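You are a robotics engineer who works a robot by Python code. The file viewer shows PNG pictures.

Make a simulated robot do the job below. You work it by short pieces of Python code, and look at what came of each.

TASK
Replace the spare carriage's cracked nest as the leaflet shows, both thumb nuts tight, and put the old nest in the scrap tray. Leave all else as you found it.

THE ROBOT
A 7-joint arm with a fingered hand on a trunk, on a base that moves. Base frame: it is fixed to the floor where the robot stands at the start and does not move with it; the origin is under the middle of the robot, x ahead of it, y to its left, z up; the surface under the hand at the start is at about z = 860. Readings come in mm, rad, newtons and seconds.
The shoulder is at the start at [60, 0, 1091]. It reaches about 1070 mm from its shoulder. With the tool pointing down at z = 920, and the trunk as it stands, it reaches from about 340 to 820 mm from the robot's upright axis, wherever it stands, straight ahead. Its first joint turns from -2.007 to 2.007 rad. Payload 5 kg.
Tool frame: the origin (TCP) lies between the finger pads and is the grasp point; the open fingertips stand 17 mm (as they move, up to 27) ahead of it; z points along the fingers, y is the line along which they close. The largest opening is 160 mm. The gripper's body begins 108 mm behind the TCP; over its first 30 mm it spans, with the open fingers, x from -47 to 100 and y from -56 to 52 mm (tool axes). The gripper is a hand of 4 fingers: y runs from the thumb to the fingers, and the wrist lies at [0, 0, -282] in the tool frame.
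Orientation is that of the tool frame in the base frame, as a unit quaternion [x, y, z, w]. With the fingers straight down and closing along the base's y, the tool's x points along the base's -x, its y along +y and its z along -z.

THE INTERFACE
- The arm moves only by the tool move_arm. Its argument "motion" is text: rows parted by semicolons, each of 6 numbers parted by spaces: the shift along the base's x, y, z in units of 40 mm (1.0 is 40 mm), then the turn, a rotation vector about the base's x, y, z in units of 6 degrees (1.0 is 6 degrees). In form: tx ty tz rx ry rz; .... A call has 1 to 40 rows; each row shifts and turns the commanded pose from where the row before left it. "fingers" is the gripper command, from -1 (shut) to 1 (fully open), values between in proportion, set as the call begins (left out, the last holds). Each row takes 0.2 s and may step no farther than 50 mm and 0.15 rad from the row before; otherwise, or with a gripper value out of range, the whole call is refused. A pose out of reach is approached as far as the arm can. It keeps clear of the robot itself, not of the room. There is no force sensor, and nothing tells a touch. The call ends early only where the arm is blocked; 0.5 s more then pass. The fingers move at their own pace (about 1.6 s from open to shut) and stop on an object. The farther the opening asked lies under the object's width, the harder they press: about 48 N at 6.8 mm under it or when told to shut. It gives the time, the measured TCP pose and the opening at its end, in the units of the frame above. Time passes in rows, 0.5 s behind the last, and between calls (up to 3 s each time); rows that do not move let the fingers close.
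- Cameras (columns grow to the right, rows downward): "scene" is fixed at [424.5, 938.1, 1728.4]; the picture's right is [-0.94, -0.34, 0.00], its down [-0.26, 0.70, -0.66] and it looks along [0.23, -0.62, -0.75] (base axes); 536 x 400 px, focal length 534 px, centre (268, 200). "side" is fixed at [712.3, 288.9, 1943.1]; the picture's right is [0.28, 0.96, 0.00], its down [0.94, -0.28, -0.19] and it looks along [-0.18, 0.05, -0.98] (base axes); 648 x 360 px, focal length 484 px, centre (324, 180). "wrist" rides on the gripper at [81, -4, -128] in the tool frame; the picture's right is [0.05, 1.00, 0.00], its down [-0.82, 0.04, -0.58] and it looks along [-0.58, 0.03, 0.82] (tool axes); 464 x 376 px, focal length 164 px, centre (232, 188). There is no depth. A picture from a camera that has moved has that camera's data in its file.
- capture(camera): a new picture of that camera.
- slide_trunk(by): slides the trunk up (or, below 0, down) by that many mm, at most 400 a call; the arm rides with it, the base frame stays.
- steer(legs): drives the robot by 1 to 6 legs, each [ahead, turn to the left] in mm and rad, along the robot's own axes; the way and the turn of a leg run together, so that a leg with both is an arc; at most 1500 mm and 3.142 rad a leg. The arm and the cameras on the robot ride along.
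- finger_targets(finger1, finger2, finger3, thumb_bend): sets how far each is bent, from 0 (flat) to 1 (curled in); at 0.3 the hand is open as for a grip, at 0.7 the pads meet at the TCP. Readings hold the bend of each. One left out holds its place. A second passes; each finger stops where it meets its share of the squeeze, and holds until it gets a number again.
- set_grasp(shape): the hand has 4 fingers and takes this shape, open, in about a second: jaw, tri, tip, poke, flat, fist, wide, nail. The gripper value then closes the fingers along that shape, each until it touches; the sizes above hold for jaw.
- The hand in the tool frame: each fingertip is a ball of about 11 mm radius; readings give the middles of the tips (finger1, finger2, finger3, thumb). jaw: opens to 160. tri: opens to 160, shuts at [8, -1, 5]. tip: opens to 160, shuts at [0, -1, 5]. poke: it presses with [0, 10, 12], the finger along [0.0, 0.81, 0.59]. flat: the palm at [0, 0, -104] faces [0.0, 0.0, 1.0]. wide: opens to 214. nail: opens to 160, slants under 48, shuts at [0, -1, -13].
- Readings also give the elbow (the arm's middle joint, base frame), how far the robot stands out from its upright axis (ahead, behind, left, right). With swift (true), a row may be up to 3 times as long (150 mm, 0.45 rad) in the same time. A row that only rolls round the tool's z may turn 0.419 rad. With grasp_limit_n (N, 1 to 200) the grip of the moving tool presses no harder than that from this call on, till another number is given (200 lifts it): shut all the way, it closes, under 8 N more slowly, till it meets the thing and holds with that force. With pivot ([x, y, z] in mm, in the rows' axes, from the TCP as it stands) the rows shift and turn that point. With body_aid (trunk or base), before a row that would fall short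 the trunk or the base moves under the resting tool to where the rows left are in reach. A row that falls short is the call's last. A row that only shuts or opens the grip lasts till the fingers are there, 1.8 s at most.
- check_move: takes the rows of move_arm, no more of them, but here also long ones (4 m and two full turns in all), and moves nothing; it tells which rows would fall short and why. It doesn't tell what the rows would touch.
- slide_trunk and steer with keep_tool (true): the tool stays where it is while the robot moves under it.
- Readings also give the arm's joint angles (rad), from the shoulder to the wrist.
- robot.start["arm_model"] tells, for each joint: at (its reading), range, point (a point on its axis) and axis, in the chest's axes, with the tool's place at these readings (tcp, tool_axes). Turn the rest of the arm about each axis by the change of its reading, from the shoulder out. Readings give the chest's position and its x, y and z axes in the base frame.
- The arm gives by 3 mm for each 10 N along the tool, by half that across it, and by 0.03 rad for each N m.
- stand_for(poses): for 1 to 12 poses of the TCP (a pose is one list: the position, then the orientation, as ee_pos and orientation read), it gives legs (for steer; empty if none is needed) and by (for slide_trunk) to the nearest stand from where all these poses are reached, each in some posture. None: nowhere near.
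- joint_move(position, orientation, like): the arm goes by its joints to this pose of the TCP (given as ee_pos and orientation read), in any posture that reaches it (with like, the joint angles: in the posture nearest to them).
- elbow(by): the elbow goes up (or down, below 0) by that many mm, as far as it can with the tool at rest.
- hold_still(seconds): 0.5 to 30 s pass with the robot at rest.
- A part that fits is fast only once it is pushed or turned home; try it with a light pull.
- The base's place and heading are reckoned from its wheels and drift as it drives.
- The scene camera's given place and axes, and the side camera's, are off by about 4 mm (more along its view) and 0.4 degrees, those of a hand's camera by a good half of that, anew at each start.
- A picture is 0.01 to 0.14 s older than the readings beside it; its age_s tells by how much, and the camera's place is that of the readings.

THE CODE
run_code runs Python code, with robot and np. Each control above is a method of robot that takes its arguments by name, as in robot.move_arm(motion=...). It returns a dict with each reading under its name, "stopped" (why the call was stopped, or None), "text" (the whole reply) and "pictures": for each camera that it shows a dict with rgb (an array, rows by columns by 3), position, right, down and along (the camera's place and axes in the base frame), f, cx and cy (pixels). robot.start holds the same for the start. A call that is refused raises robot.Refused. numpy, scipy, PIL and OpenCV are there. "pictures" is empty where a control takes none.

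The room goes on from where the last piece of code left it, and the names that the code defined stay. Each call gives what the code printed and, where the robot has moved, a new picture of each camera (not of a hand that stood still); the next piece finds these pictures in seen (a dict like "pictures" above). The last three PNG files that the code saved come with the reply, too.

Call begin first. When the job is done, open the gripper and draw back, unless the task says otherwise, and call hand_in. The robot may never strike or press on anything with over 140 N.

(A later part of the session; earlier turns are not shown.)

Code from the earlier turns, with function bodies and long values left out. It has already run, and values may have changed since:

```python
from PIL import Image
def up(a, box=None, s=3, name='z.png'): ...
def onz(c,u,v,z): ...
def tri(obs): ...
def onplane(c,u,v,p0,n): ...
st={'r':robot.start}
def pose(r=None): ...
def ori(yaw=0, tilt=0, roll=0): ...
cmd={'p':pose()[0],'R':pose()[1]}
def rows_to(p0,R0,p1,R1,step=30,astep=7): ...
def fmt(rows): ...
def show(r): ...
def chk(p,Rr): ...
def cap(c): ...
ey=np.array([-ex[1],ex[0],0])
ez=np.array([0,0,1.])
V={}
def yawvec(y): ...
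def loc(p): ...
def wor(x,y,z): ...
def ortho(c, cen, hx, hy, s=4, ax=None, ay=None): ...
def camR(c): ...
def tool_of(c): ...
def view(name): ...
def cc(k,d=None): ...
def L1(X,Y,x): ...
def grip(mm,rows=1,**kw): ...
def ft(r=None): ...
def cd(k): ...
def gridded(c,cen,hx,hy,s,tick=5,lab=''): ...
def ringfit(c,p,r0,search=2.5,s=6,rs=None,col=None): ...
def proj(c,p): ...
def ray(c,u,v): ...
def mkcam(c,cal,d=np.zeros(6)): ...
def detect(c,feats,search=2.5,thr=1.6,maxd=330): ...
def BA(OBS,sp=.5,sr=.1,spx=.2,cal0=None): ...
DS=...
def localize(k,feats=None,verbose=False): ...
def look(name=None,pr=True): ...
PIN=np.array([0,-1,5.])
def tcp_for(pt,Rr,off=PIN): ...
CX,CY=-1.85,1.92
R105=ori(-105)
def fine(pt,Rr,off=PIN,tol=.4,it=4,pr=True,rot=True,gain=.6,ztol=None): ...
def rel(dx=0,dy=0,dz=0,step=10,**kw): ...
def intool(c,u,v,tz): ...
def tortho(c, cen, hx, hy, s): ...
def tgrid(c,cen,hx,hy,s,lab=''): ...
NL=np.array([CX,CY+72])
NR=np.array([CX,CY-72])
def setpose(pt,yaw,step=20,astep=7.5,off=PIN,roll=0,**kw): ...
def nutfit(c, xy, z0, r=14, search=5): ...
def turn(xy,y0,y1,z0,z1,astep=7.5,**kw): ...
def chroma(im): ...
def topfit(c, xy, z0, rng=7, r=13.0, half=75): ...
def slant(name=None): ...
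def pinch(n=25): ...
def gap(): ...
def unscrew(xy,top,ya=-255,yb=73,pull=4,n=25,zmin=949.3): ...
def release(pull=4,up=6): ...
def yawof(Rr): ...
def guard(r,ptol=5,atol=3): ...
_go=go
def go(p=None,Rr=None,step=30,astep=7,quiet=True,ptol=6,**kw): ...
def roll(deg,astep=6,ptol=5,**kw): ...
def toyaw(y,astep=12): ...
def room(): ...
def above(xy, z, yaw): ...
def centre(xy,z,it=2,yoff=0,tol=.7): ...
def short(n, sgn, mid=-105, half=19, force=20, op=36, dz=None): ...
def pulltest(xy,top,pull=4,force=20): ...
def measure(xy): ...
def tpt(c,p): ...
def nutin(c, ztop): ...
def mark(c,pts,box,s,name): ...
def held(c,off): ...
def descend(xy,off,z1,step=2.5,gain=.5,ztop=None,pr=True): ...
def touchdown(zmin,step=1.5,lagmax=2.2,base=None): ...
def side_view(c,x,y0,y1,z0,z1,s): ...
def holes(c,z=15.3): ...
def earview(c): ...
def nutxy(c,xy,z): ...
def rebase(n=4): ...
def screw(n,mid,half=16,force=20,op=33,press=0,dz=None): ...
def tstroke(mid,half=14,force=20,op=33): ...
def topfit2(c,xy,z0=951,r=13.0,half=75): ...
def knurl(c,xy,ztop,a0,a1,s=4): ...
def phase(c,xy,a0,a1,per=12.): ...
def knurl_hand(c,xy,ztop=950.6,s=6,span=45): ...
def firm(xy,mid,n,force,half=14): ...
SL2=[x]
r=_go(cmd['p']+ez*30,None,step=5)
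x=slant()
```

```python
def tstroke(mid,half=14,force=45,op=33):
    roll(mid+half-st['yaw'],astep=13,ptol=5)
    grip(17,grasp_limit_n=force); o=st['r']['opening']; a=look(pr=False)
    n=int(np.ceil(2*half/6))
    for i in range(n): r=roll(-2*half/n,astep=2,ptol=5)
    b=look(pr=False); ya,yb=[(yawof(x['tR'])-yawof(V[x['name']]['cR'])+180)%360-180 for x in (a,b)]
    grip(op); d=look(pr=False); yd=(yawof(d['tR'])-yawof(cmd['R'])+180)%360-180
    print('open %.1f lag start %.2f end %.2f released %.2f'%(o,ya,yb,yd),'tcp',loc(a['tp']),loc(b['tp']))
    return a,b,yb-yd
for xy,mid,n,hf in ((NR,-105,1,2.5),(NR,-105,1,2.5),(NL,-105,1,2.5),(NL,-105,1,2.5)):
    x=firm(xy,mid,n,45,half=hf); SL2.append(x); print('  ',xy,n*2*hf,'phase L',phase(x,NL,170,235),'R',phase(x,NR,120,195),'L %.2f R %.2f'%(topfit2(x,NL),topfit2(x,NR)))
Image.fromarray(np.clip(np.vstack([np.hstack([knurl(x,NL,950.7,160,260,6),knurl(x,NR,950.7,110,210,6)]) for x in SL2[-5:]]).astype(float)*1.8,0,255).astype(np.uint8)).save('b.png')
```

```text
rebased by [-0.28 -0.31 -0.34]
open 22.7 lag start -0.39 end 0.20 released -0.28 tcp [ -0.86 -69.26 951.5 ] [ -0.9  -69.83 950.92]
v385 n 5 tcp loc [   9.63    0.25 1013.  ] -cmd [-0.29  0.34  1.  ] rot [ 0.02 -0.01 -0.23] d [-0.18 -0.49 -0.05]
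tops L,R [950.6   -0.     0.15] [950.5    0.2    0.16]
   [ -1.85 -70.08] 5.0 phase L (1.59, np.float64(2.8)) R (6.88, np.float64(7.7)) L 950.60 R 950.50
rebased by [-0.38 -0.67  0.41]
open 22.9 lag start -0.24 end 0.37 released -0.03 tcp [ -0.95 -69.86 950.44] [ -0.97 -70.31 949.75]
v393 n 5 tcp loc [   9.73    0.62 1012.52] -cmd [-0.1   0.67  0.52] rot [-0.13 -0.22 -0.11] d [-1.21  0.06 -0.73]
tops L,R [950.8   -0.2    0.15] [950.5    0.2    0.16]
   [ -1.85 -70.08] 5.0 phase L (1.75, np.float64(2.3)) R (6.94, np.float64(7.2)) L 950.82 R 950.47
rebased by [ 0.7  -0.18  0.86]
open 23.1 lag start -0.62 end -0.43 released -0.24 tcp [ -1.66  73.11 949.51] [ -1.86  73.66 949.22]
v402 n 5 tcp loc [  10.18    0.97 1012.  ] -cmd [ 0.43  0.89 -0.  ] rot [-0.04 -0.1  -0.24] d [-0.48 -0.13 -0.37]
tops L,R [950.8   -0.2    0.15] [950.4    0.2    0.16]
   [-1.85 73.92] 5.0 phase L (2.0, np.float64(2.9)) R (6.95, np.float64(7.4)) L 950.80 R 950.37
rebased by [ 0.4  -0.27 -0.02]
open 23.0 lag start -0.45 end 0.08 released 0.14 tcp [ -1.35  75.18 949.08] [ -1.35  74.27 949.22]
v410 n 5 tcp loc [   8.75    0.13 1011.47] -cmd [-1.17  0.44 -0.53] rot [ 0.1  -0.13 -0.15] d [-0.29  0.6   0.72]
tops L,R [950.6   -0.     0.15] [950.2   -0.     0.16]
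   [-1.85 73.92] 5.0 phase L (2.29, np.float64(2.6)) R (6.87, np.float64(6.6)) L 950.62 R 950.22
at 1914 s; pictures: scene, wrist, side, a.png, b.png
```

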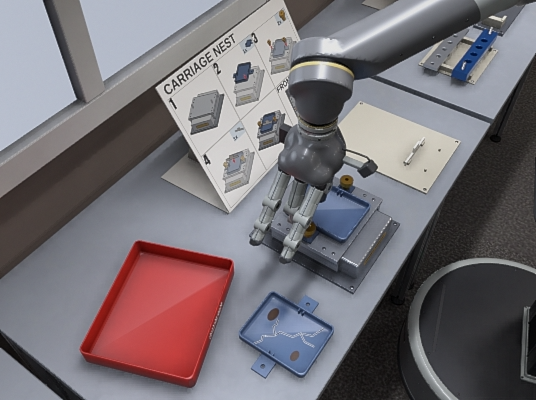

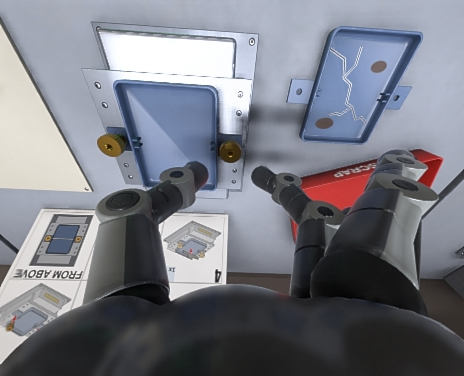

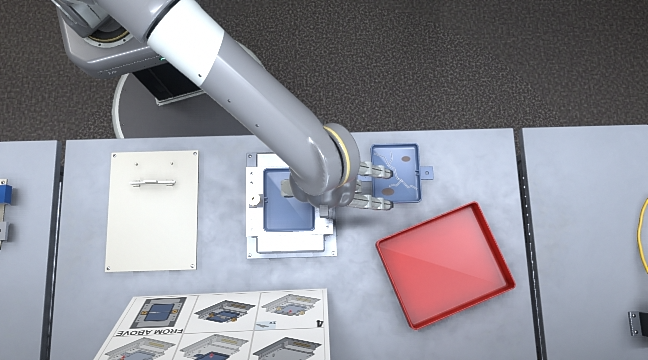

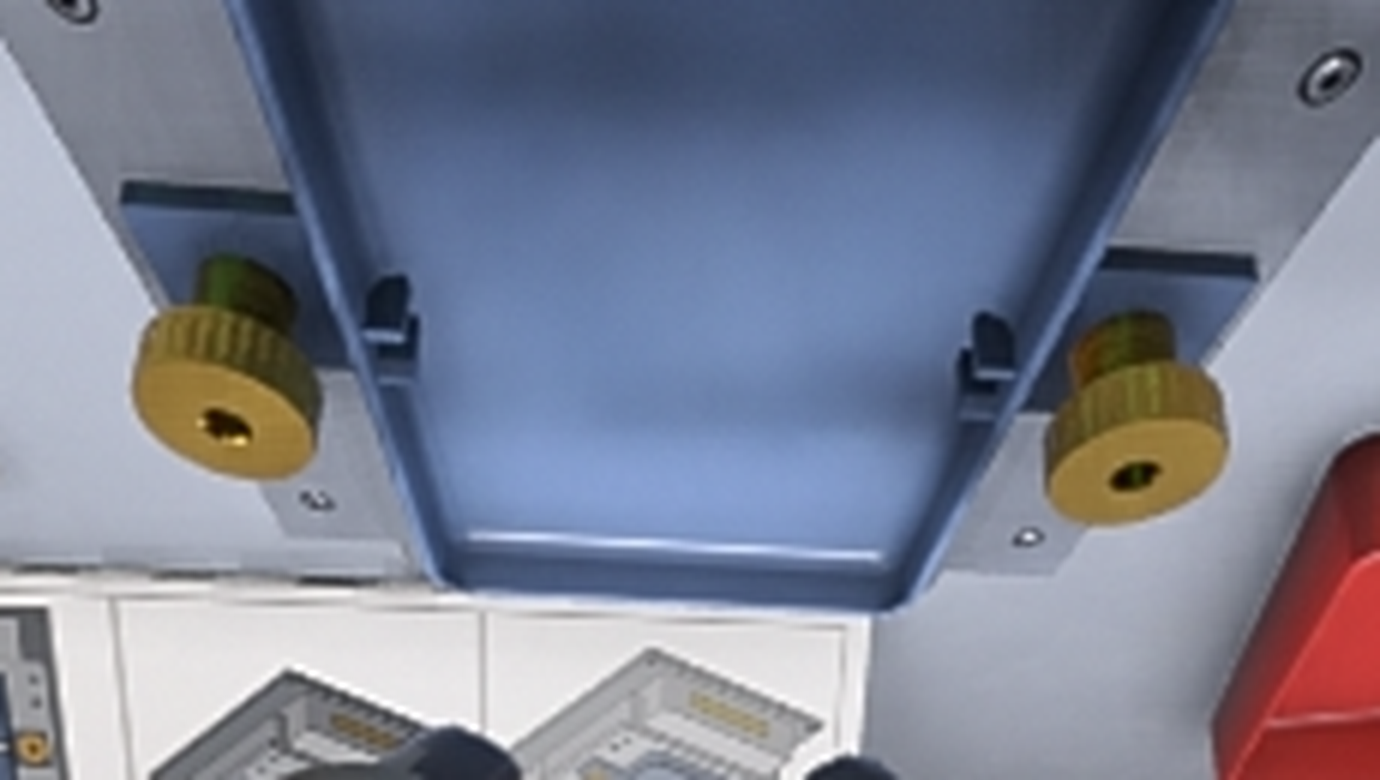

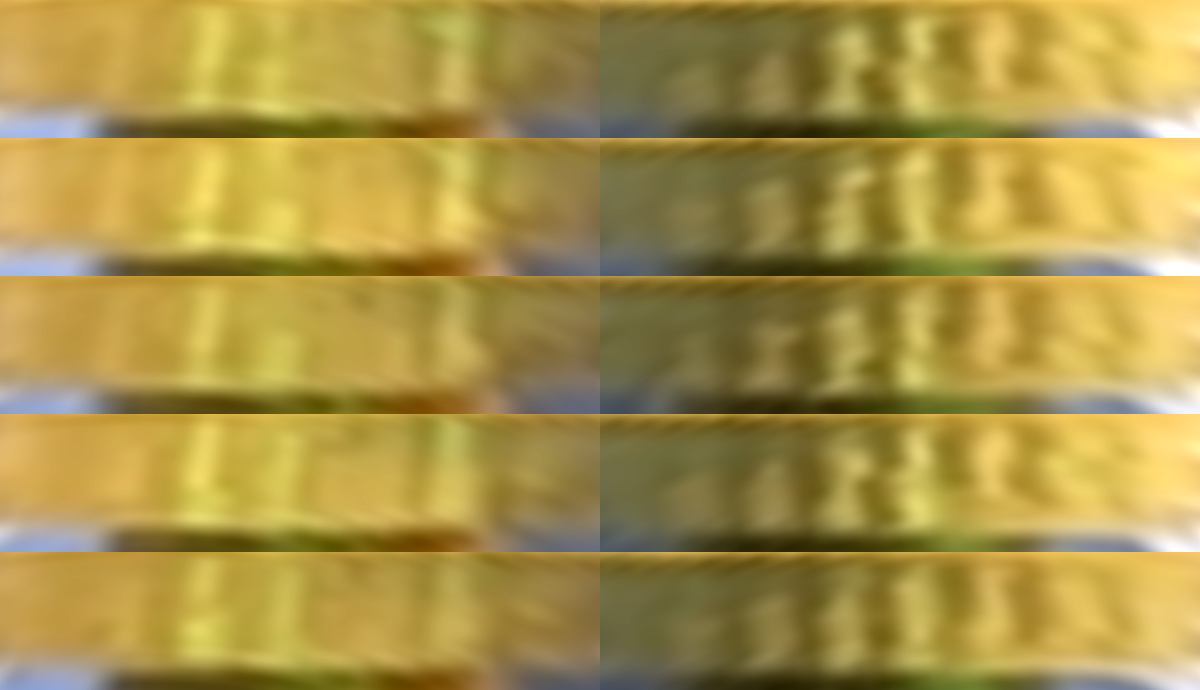

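```python
def tstroke(mid,half=14,force=45,op=33):
    roll(mid+half-st['yaw'],astep=13,ptol=5)
    grip(8,grasp_limit_n=force); grip(8,rows=2); o=st['r']['opening']; a=look(pr=False)
    n=int(np.ceil(2*half/4))
    for i in range(n): r=roll(-2*half/n,astep=2,ptol=5)
    b=look(pr=False); ya,yb=[(yawof(x['tR'])-yawof(V[x['name']]['cR'])+180)%360-180 for x in (a,b)]
    grip(op); d=look(pr=False); yd=(yawof(d['tR'])-yawof(cmd['R'])+180)%360-180
    print('open %.1f lag start %.2f end %.2f released %.2f'%(o,ya,yb,yd),'tcp',loc(a['tp']),loc(b['tp']))
    return a,b,yb-yd
for xy,mid,n,hf in ((NR,-105,1,4),(NL,-105,1,4)):
    x=firm(xy,mid,n,45,half=hf); SL2.append(x); print('  ',xy,n*2*hf,'phase L',phase(x,NL,170,235),'R',phase(x,NR,120,195),'L %.2f R %.2f'%(topfit2(x,NL),topfit2(x,NR)))
Image.fromarray(np.clip(np.vstack([np.hstack([knurl(x,NL,950.7,160,260,6),knurl(x,NR,950.7,110,210,6)]) for x in SL2[-3:]]).astype(float)*1.8,0,255).astype(np.uint8)).save('b.png')
```

```text
rebased by [-0.51  1.01  0.04]
open 21.0 lag start -0.27 end 0.54 released -0.31 tcp [ -1.32 -70.38 949.53] [ -1.72 -71.49 948.92]
v418 n 5 tcp loc [  10.46   -1.18 1012.2 ] -cmd [ 0.14 -1.26  0.2 ] rot [-0.12 -0.21 -0.38] d [-0.74 -0.77 -0.06]
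tops L,R [950.7   -0.     0.15] [950.5    0.2    0.16]
   [ -1.85 -70.08] 8 phase L (7.25, np.float64(0.7)) R (6.5, np.float64(4.8)) L 950.67 R 950.47
rebased by [-0.18 -1.16  1.83]
open 21.3 lag start -0.36 end 0.13 released -0.17 tcp [ -1.66  72.41 947.9 ] [ -1.79  73.93 948.43]
v427 n 5 tcp loc [   9.49    0.9  1009.88] -cmd [-0.26  1.   -2.12] rot [ 0.16  0.07 -0.35] d [-0.72  0.32 -1.14]
tops L,R [950.6   -0.2    0.15] [950.4    0.2    0.16]
   [-1.85 73.92] 8 phase L (2.58, np.float64(2.5)) R (6.63, np.float64(7.0)) L 950.62 R 950.42
at 1955 s; pictures: scene, wrist, side, a.png, b.png
```

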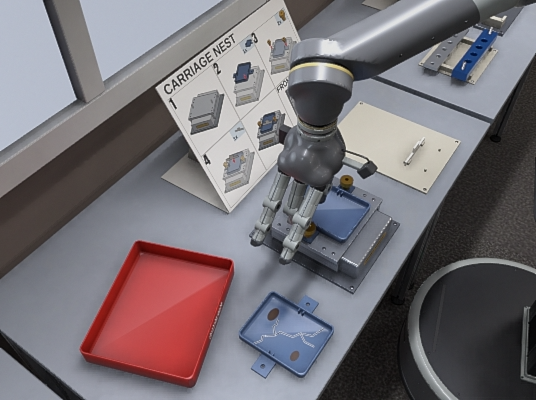

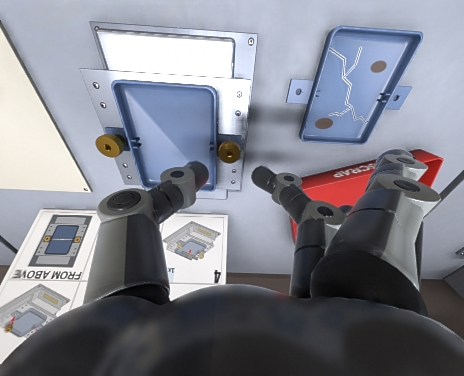

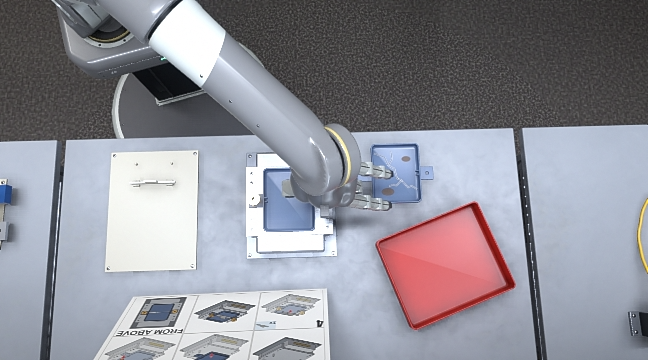

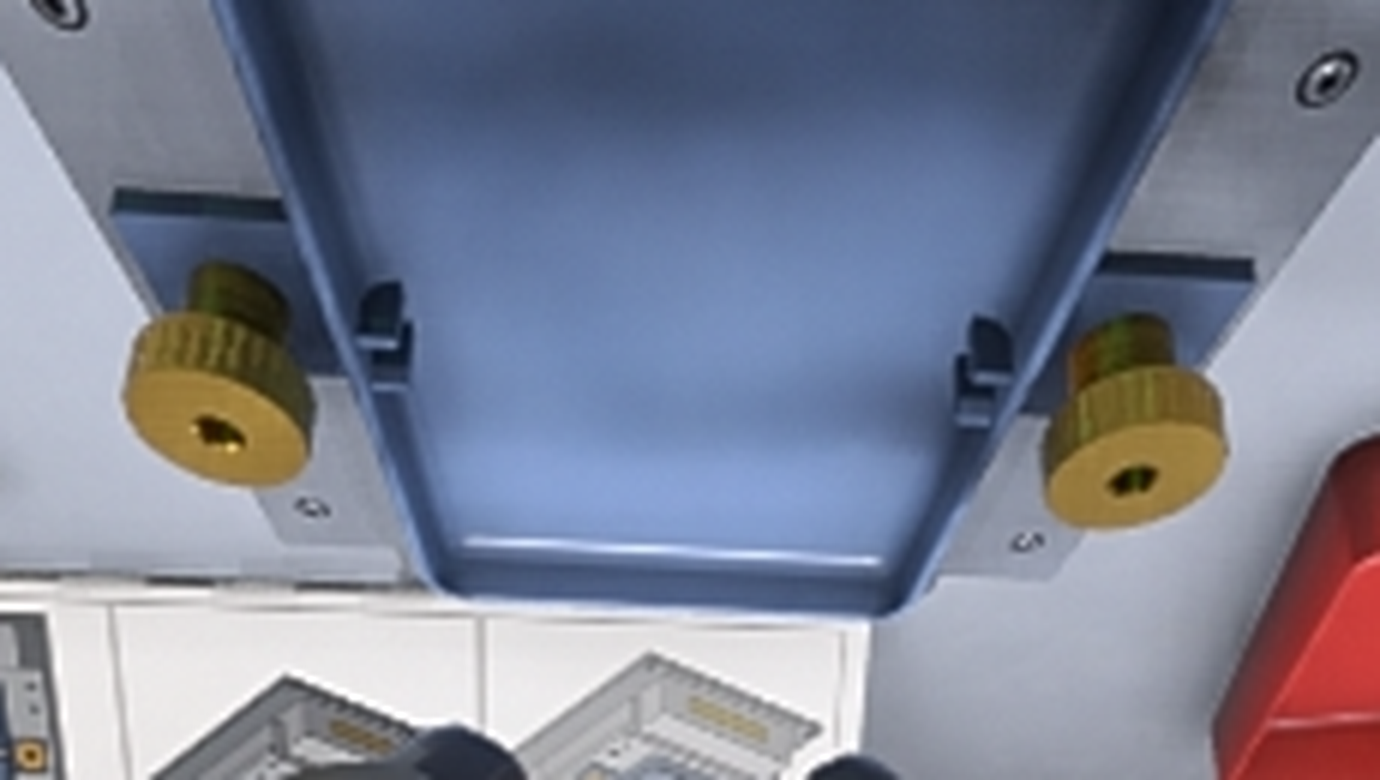

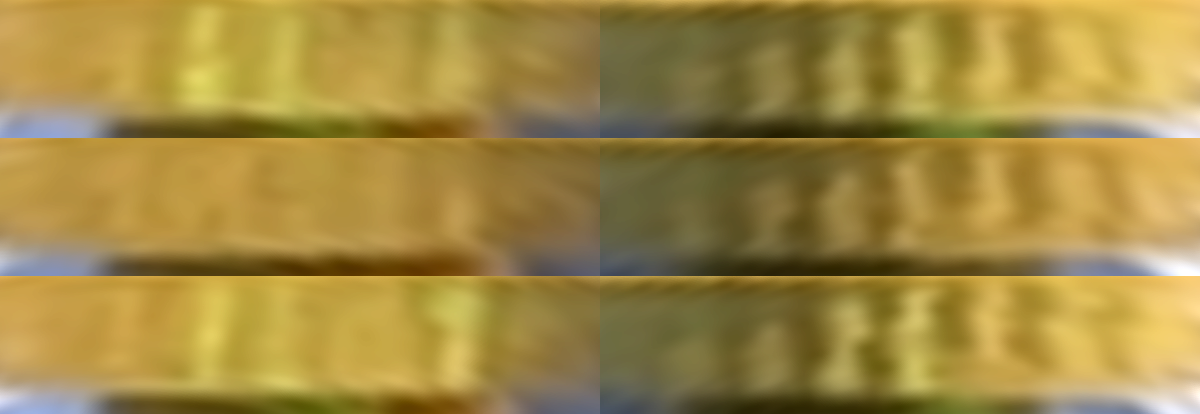

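```python
import inspect
r=robot.hold_still(seconds=0.5); print(r['text'])
for n in ('scene','side','wrist'):
    c=cap(n); 
    from PIL import Image
    Image.fromarray(c['rgb']).resize((c['rgb'].shape[1]*2,c['rgb'].shape[0]*2),Image.BICUBIC).save(f'{n}_now.png')
```

```text
time_s: 1956.0
ee_pos: [564.3, 332.5, 1007.8]
orientation: [0.13, 0.992, -0.001, 0.001]
opening: 39.0
shape: tip
bend: [0.02, 0.6, 0.05, 0.6]
fingertips: [[29.8, 124.4, -15.1], [0.0, 31.0, 6.0], [-30.0, 119.0, -9.8], [-0.4, -32.4, 3.3]]
joint angles: [-0.534, 0.52, 0.07, 1.452, -0.433, 1.382, -1.091]
elbow: [251.5, 117.7, 1409.5]
trunk travel left (down, up): [-700.0, 290.0]
robot x, y, heading: [3.7, -2.0, 0.001]
stands out: [639.0, 302.0, 477.0, 345.0]
chest position: [-0.0, 0.2, 1091.0]
chest axes: [[1.0, 0.0, -0.0001], [0.0, 1.0, -0.0002], [0.0001, 0.0002, 1.0]]
at 1956 s; pictures: scene, wrist, side, scene_now.png, side_now.png, wrist_now.png
```

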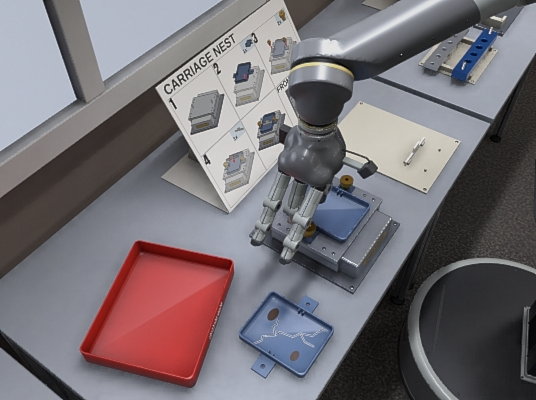

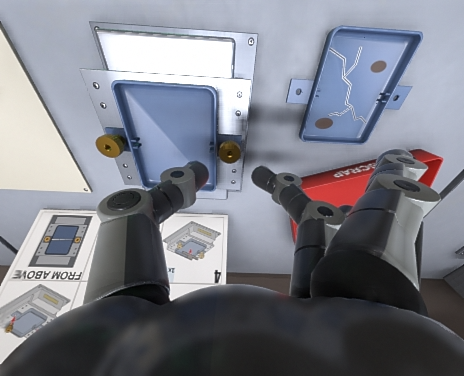

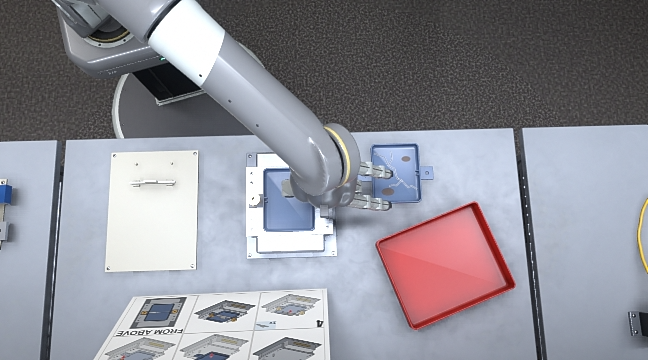

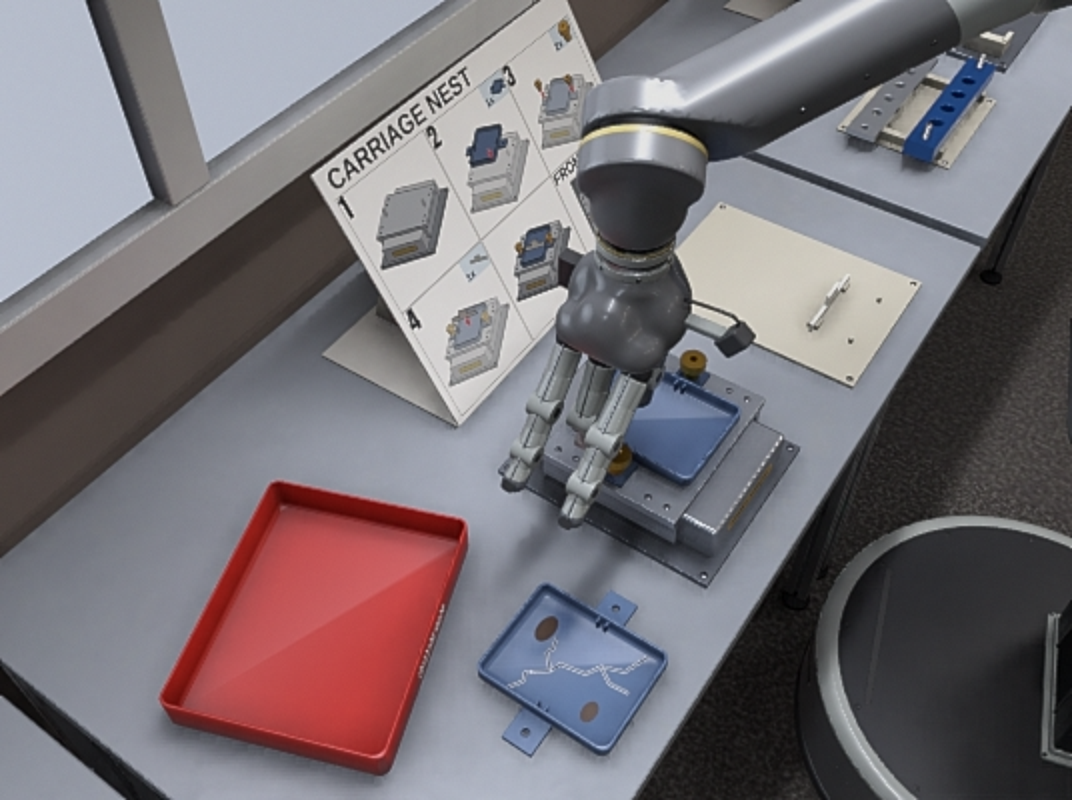

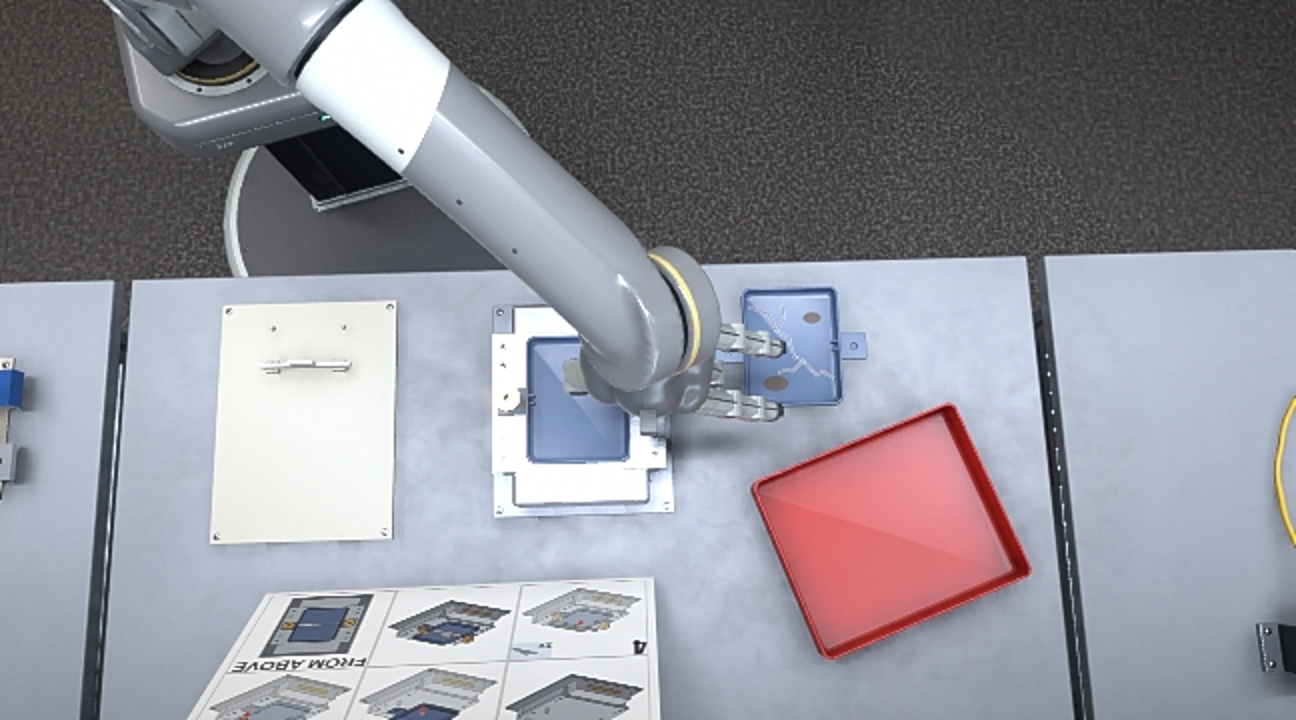

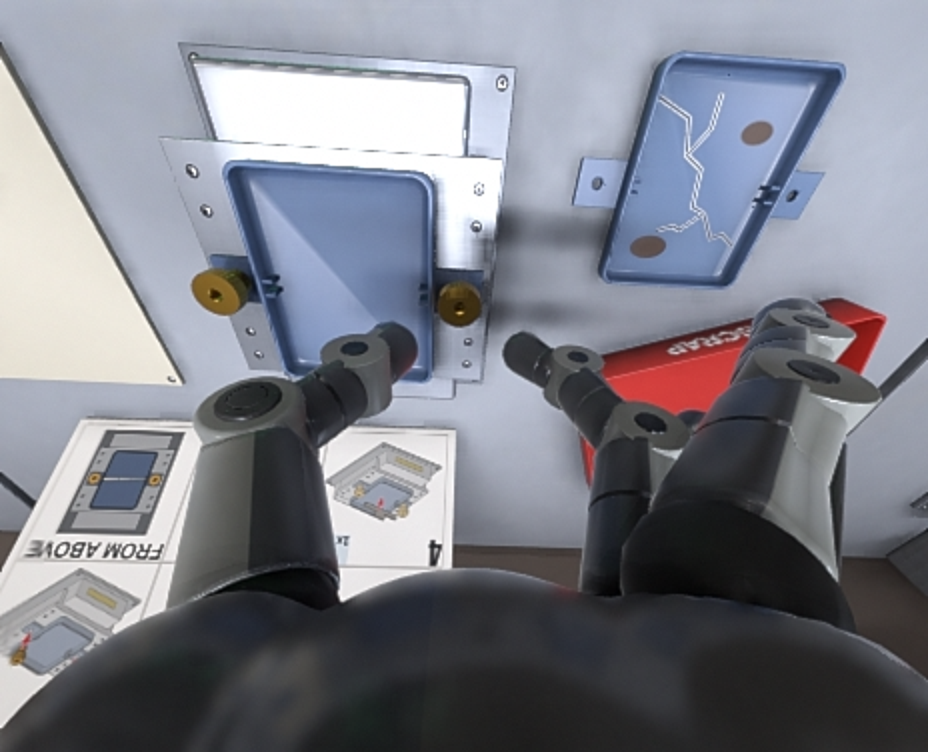

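```python
grip(70,grasp_limit_n=20)
go(wor(CX+35,CY,1000),ori(-15),step=15)
c=look()
a=gridded(c,wor(CX,CY+50,938),14,16,16,tick=2,lab='L'); b=gridded(c,wor(CX,CY-50,938),14,16,16,tick=2,lab='R')
go(wor(CX+65,CY,1000),ori(-15),step=15)
c=look()
a2=gridded(c,wor(CX,CY+50,938),14,16,16,tick=2,lab='L'); b2=gridded(c,wor(CX,CY-50,938),14,16,16,tick=2,lab='R')
Image.fromarray(np.vstack([np.hstack([a,b]),np.hstack([a2,b2])])).save('slots.png')
print(cmd['p'],st['r']['ee_pos'])
```

```text
v428 n 6 tcp loc [ 34.02   1.62 998.7 ] -cmd [ 0.76 -0.52 -1.3 ] rot [-0.04 -0.23  0.03] d [-0.31  0.49  0.06]
v429 n 6 tcp loc [ 64.78   1.5  998.1 ] -cmd [ 1.47 -0.83 -1.9 ] rot [-0.   -0.    0.02] d [ 1.03 -0.19  0.72]
[ 609.1   244.51 1000.  ] [610.2, 244.4, 997.8]
at 1959 s; pictures: scene, wrist, side, slots.png
```

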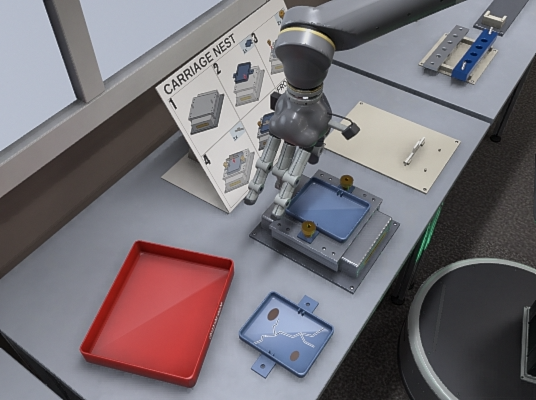

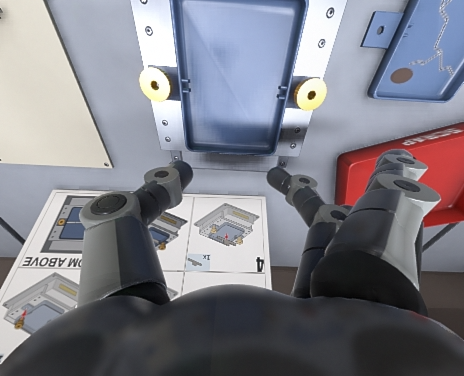

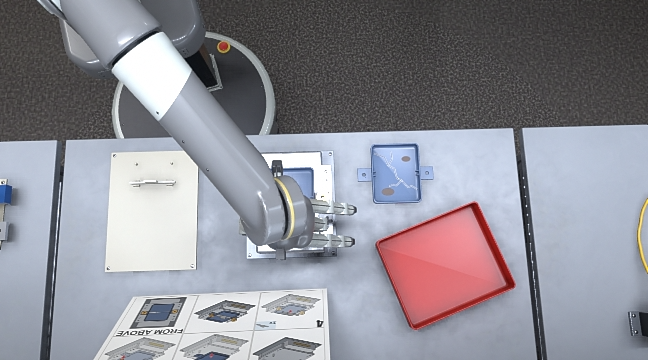

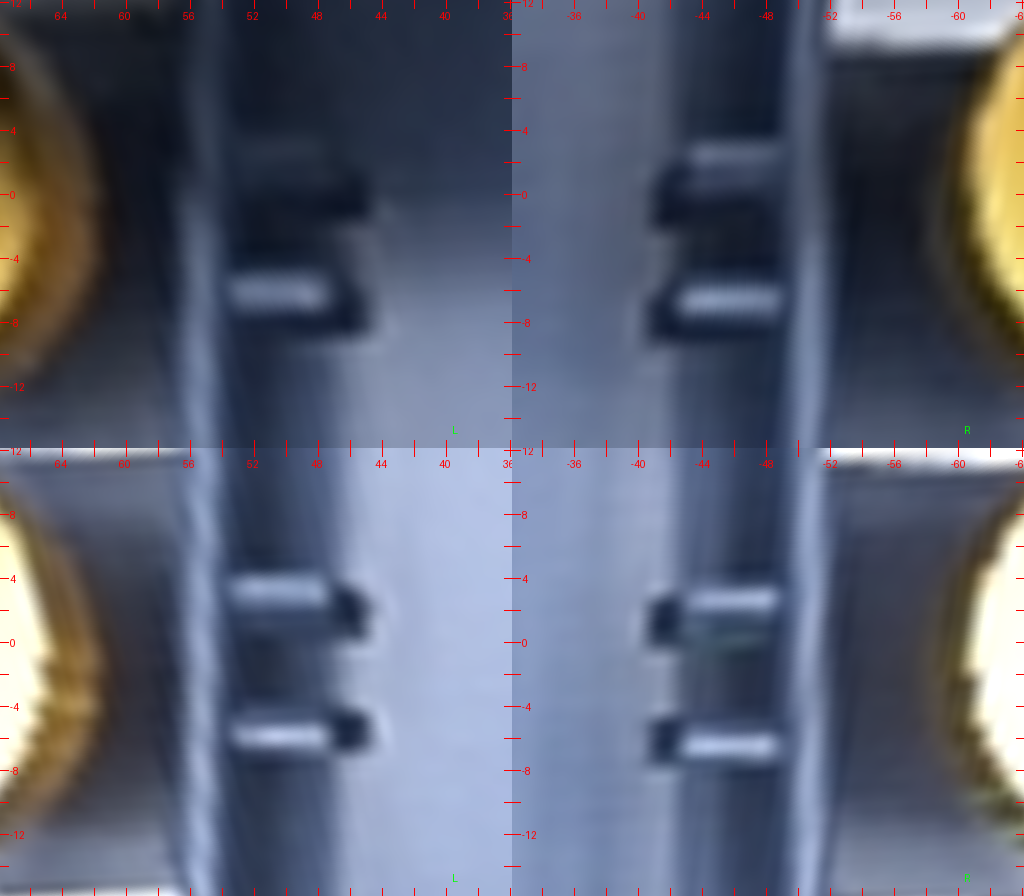

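```python
go(wor(-20,0,1020),ori(-15),step=15)
go(wor(-56.7,-307.8,1020),ori(-15),step=25)
go(wor(-56.7,-307.8,960),ori(-15),step=15)
go(wor(-26.7,-307.8,940),ori(-15),step=15)
c=look()
a=gridded(c,wor(-56.7,-307.8,877),18,62,8,lab='877'); b=gridded(c,wor(-56.7,-307.8,891),18,62,8,lab='891')
go(wor(-56.7,-307.8,940),ori(-15),step=15)
toyaw(-105); grip(34)
go(tcp_for(wor(-56.7,-307.8,925),R105),R105,step=10)
c=look()
a2=gridded(c,wor(-56.7,-307.8,877),18,62,8,lab='877'); b2=gridded(c,wor(-56.7,-307.8,891),18,62,8,lab='891')
Image.fromarray(np.vstack([a,b,a2,b2])).save('div.png')
print(st['r']['fingertips'])
```

```text
v430 n 2 tcp loc [ -26.75 -306.09  937.09] -cmd [ 0.39  1.67 -2.91] rot [-0.17 -0.14 -0.  ] d [ 0.31 -0.78 -1.02]
v431 n 2 tcp loc [ -56.68 -308.16  927.46] -cmd [-1.04 -0.1  -2.54] rot [-0.3   0.46 -0.17] d [ 0.61  0.2  -0.2 ]
[[30.1, 123.1, -12.3], [-0.5, 27.0, 6.7], [-30.3, 123.9, -15.3], [0.7, -30.7, 3.7]]
at 1971 s; pictures: scene, wrist, side, div.png
```

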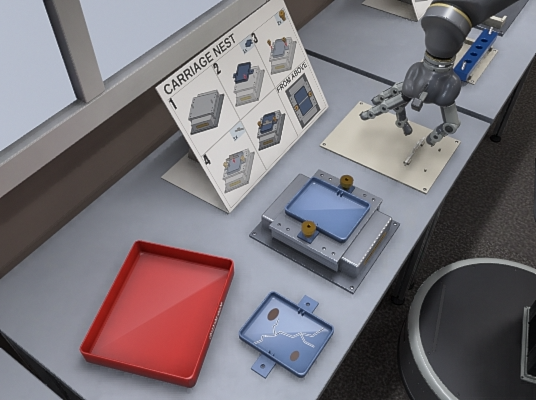

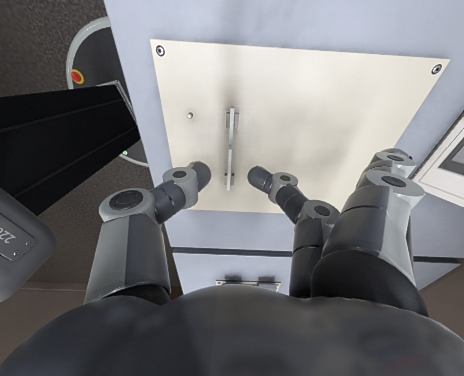

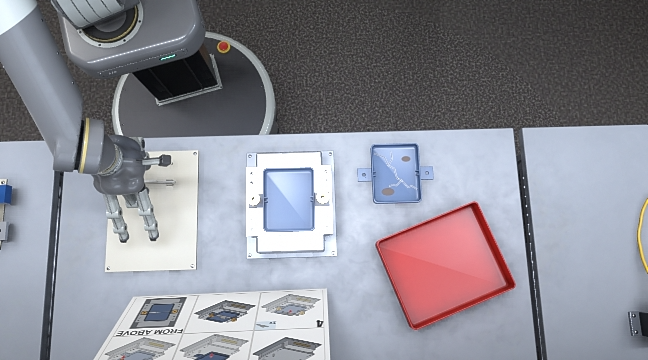

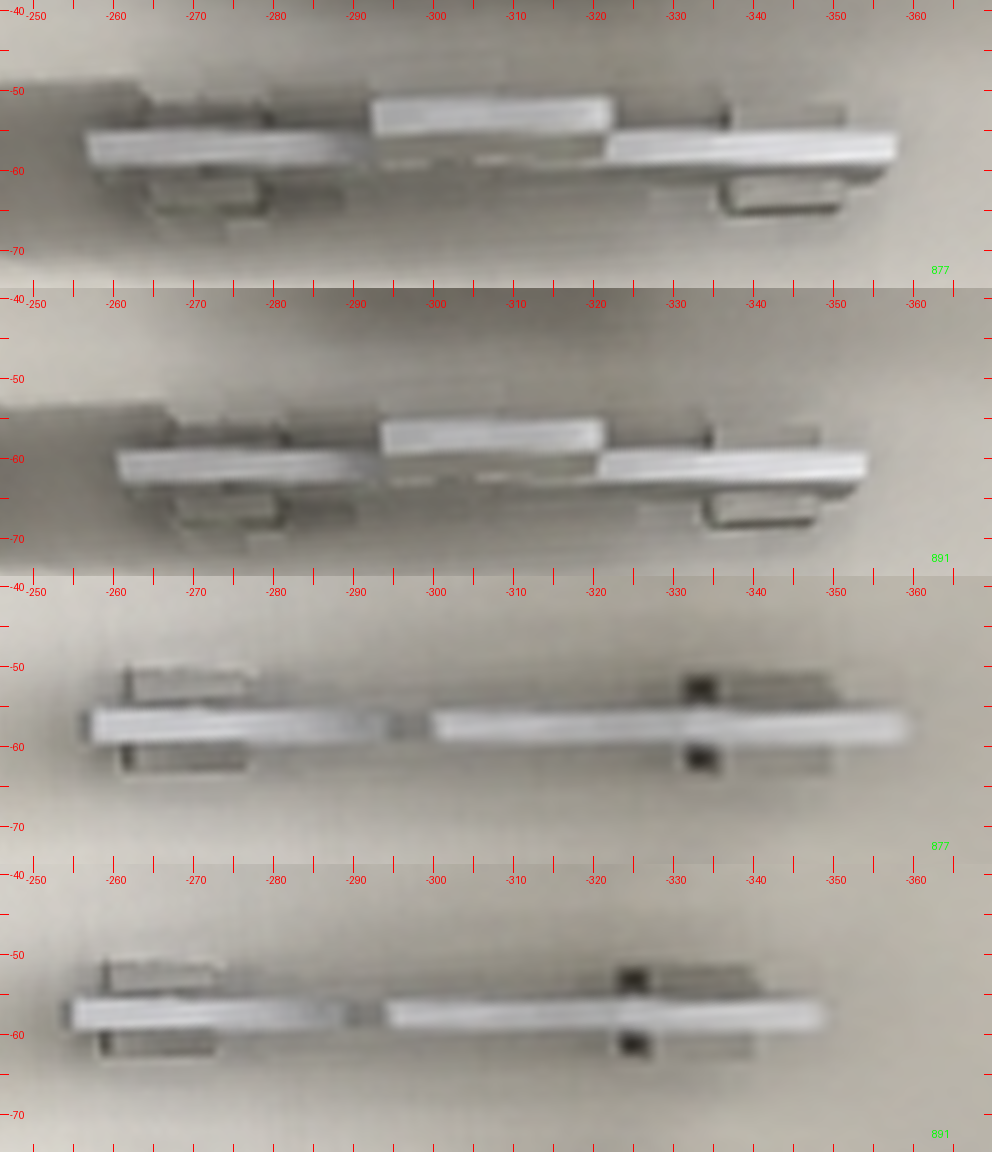

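```python
grip(24)
DP=np.array([-57.3,-307.7])
go(tcp_for(wor(*DP,910),R105),R105,step=6)
c=fine(wor(*DP,908),R105,PIN,tol=.5,it=3)
cs=descend(DP,PIN,883.3,step=6)
c=cs[-1]
print(st['r']['fingertips'],st['r']['ee_pos'])
a=tgrid(c,[0,0,11.5],62,22,8)
Image.fromarray(np.hstack([a,np.array(Image.fromarray(c['rgb'][60:240,160:300]).resize((int(140*a.shape[0]/180),a.shape[0]),Image.BICUBIC))])).save('div.png')
```

```text
v432 err(ex,ey,z) [-0.3  -0.04 -0.03] rot [ 0.19 -0.33 -0.11]
  z 908.0 (cmd 910.0) err [-0.3  -0.04] 
  z 901.2 (cmd 904.0) err [ 0.59 -1.15] 
  z 896.0 (cmd 898.0) err [0.12 0.1 ] 
  z 890.3 (cmd 892.0) err [0.45 0.34] 
  z 884.1 (cmd 886.0) err [-0.59  0.24] 
  z 883.0 (cmd 885.0) err [-0.42 -0.01] 
[[29.8, 123.6, -15.2], [-0.1, 21.7, 6.4], [-30.1, 124.6, -15.9], [0.5, -25.2, 4.2]] [413.9, -22.8, 887.9]
at 1977 s; pictures: scene, wrist, side, div.png
```

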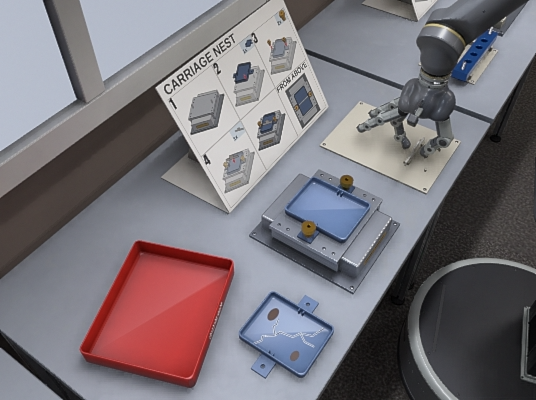

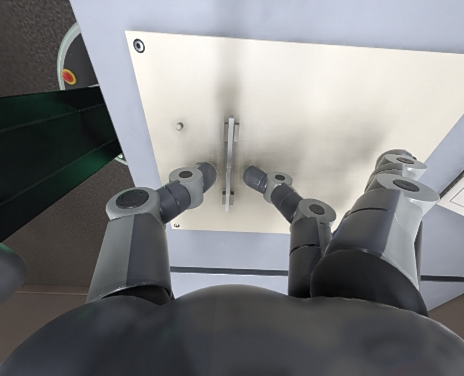

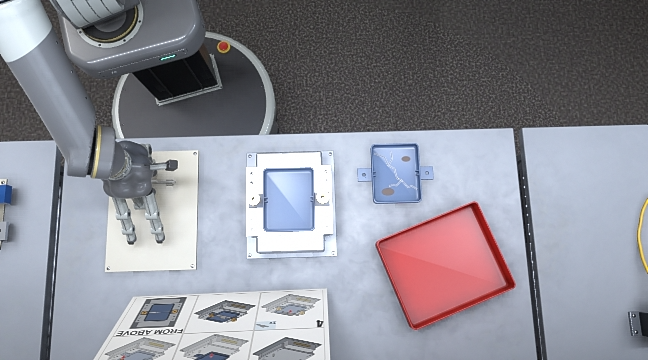

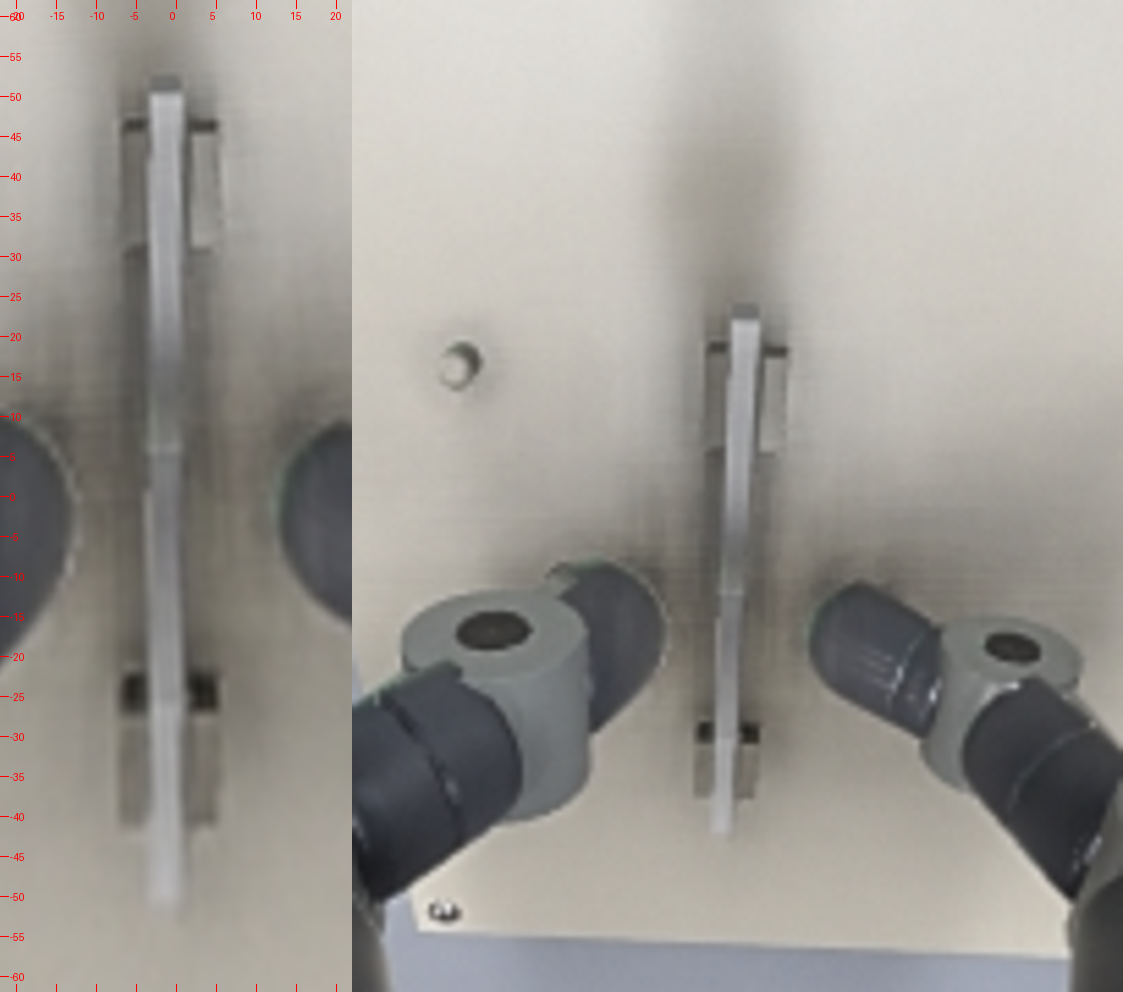

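```python
rel(dx=-0.7)
grip(10,grasp_limit_n=20)
o=pinch(25); print(o,st['r']['opening'],st['r']['fingertips'])
c=look(); a=tgrid(c,[0,0,11.5],62,16,8)
rel(dz=4,step=2); c=look(); b=tgrid(c,[0,0,11.5],62,16,8)
rel(dz=16,step=4); c=look(); d=tgrid(c,[0,0,11.5],62,16,8)
print(st['r']['opening'],st['r']['fingertips'])
Image.fromarray(np.hstack([a,b,d])).save('div.png')
```

```text
1.9 126.0 [[29.6, 124.3, -16.3], [0.0, 8.6, 5.0], [-30.4, 120.8, -10.6], [-0.5, -11.1, 3.2]]
v439 n 1 tcp loc [ -56.75 -307.37  888.03] -cmd [ 0.26  0.53 -1.97] rot [-0.21  0.36 -0.05] d [-0.17 -1.12 -0.06]
v440 n 1 tcp loc [ -56.6  -307.08  890.97] -cmd [ 0.48  0.78 -3.03] rot [-0.17  0.36  0.07] d [-0.03 -0.52 -0.07]
v441 n 1 tcp loc [ -57.22 -307.46  909.14] -cmd [-0.22  0.57 -0.86] rot [-0.32  0.34 -0.06] d [ 2.32 -0.44 -0.39]
126.0 [[29.6, 124.3, -16.3], [0.0, 8.6, 5.0], [-30.4, 120.8, -10.6], [-0.5, -11.1, 3.2]]
at 1983 s; pictures: scene, wrist, side, div.png
```

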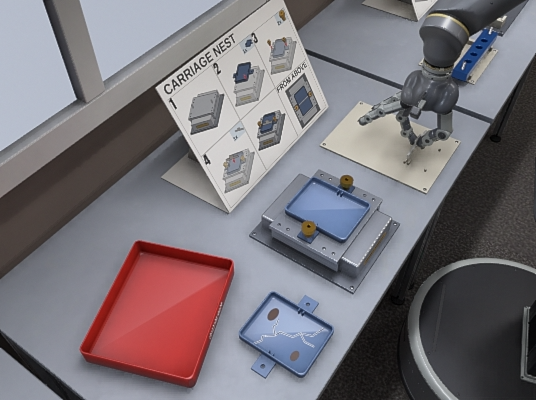

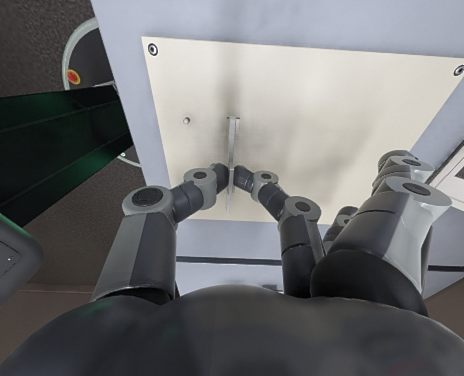

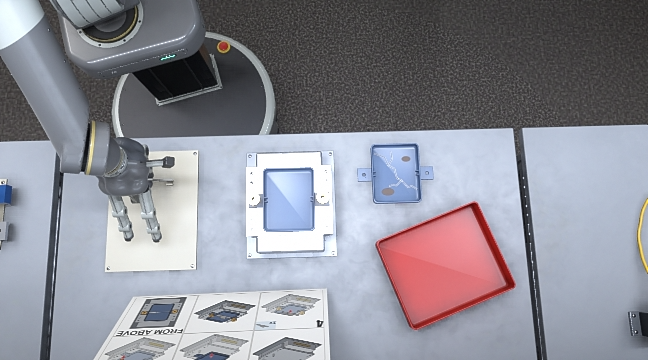

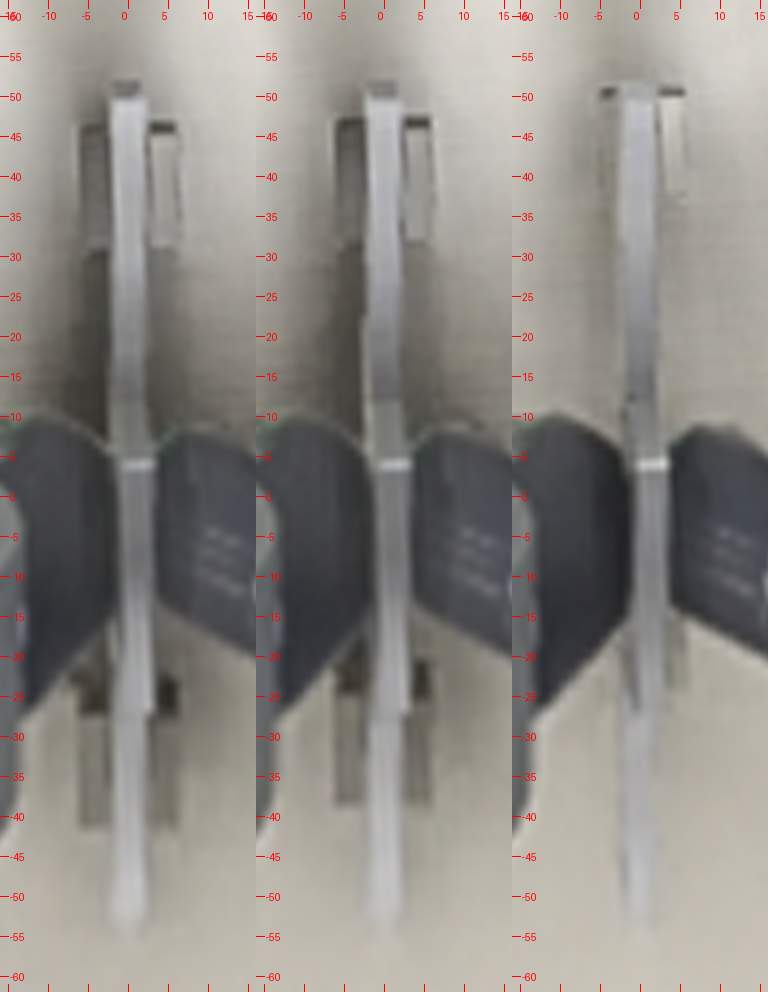

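```python
RD=ori(-105,0,-4)
go(tcp_for(wor(*DP,1000),R105),R105,step=8)
c=look(); a=tgrid(c,[0,0,11],62,12,8)
DOFF=np.array([0,-0.9,23.])
go(tcp_for(wor(-1.6,2.1,982),RD,DOFF),RD,step=8,astep=1)
c=look(); b=tgrid(c,[0,0,11],62,12,8); d=tgrid(c,[0,0,-3],62,12,8)
print(st['r']['opening'],st['r']['fingertips'])
Image.fromarray(np.hstack([a,b,d])).save('div.png')
```

```text
v442 n 1 tcp loc [ -56.71 -307.77 1002.33] -cmd [-0.42  0.04 -2.67] rot [-0.21  0.21 -0.05] d [ 0.45 -0.21 -0.11]
v443 n 4 tcp loc [  -3.17    1.85 1003.07] -cmd [-0.9  -0.01 -1.94] rot [-0.21 -0.01 -0.16] d [ 0.48  0.02 -0.01]
126.0 [[29.6, 124.3, -16.3], [0.0, 8.6, 5.0], [-30.4, 120.8, -10.6], [-0.5, -11.1, 3.2]]
at 1994 s; pictures: scene, wrist, side, div.png
```

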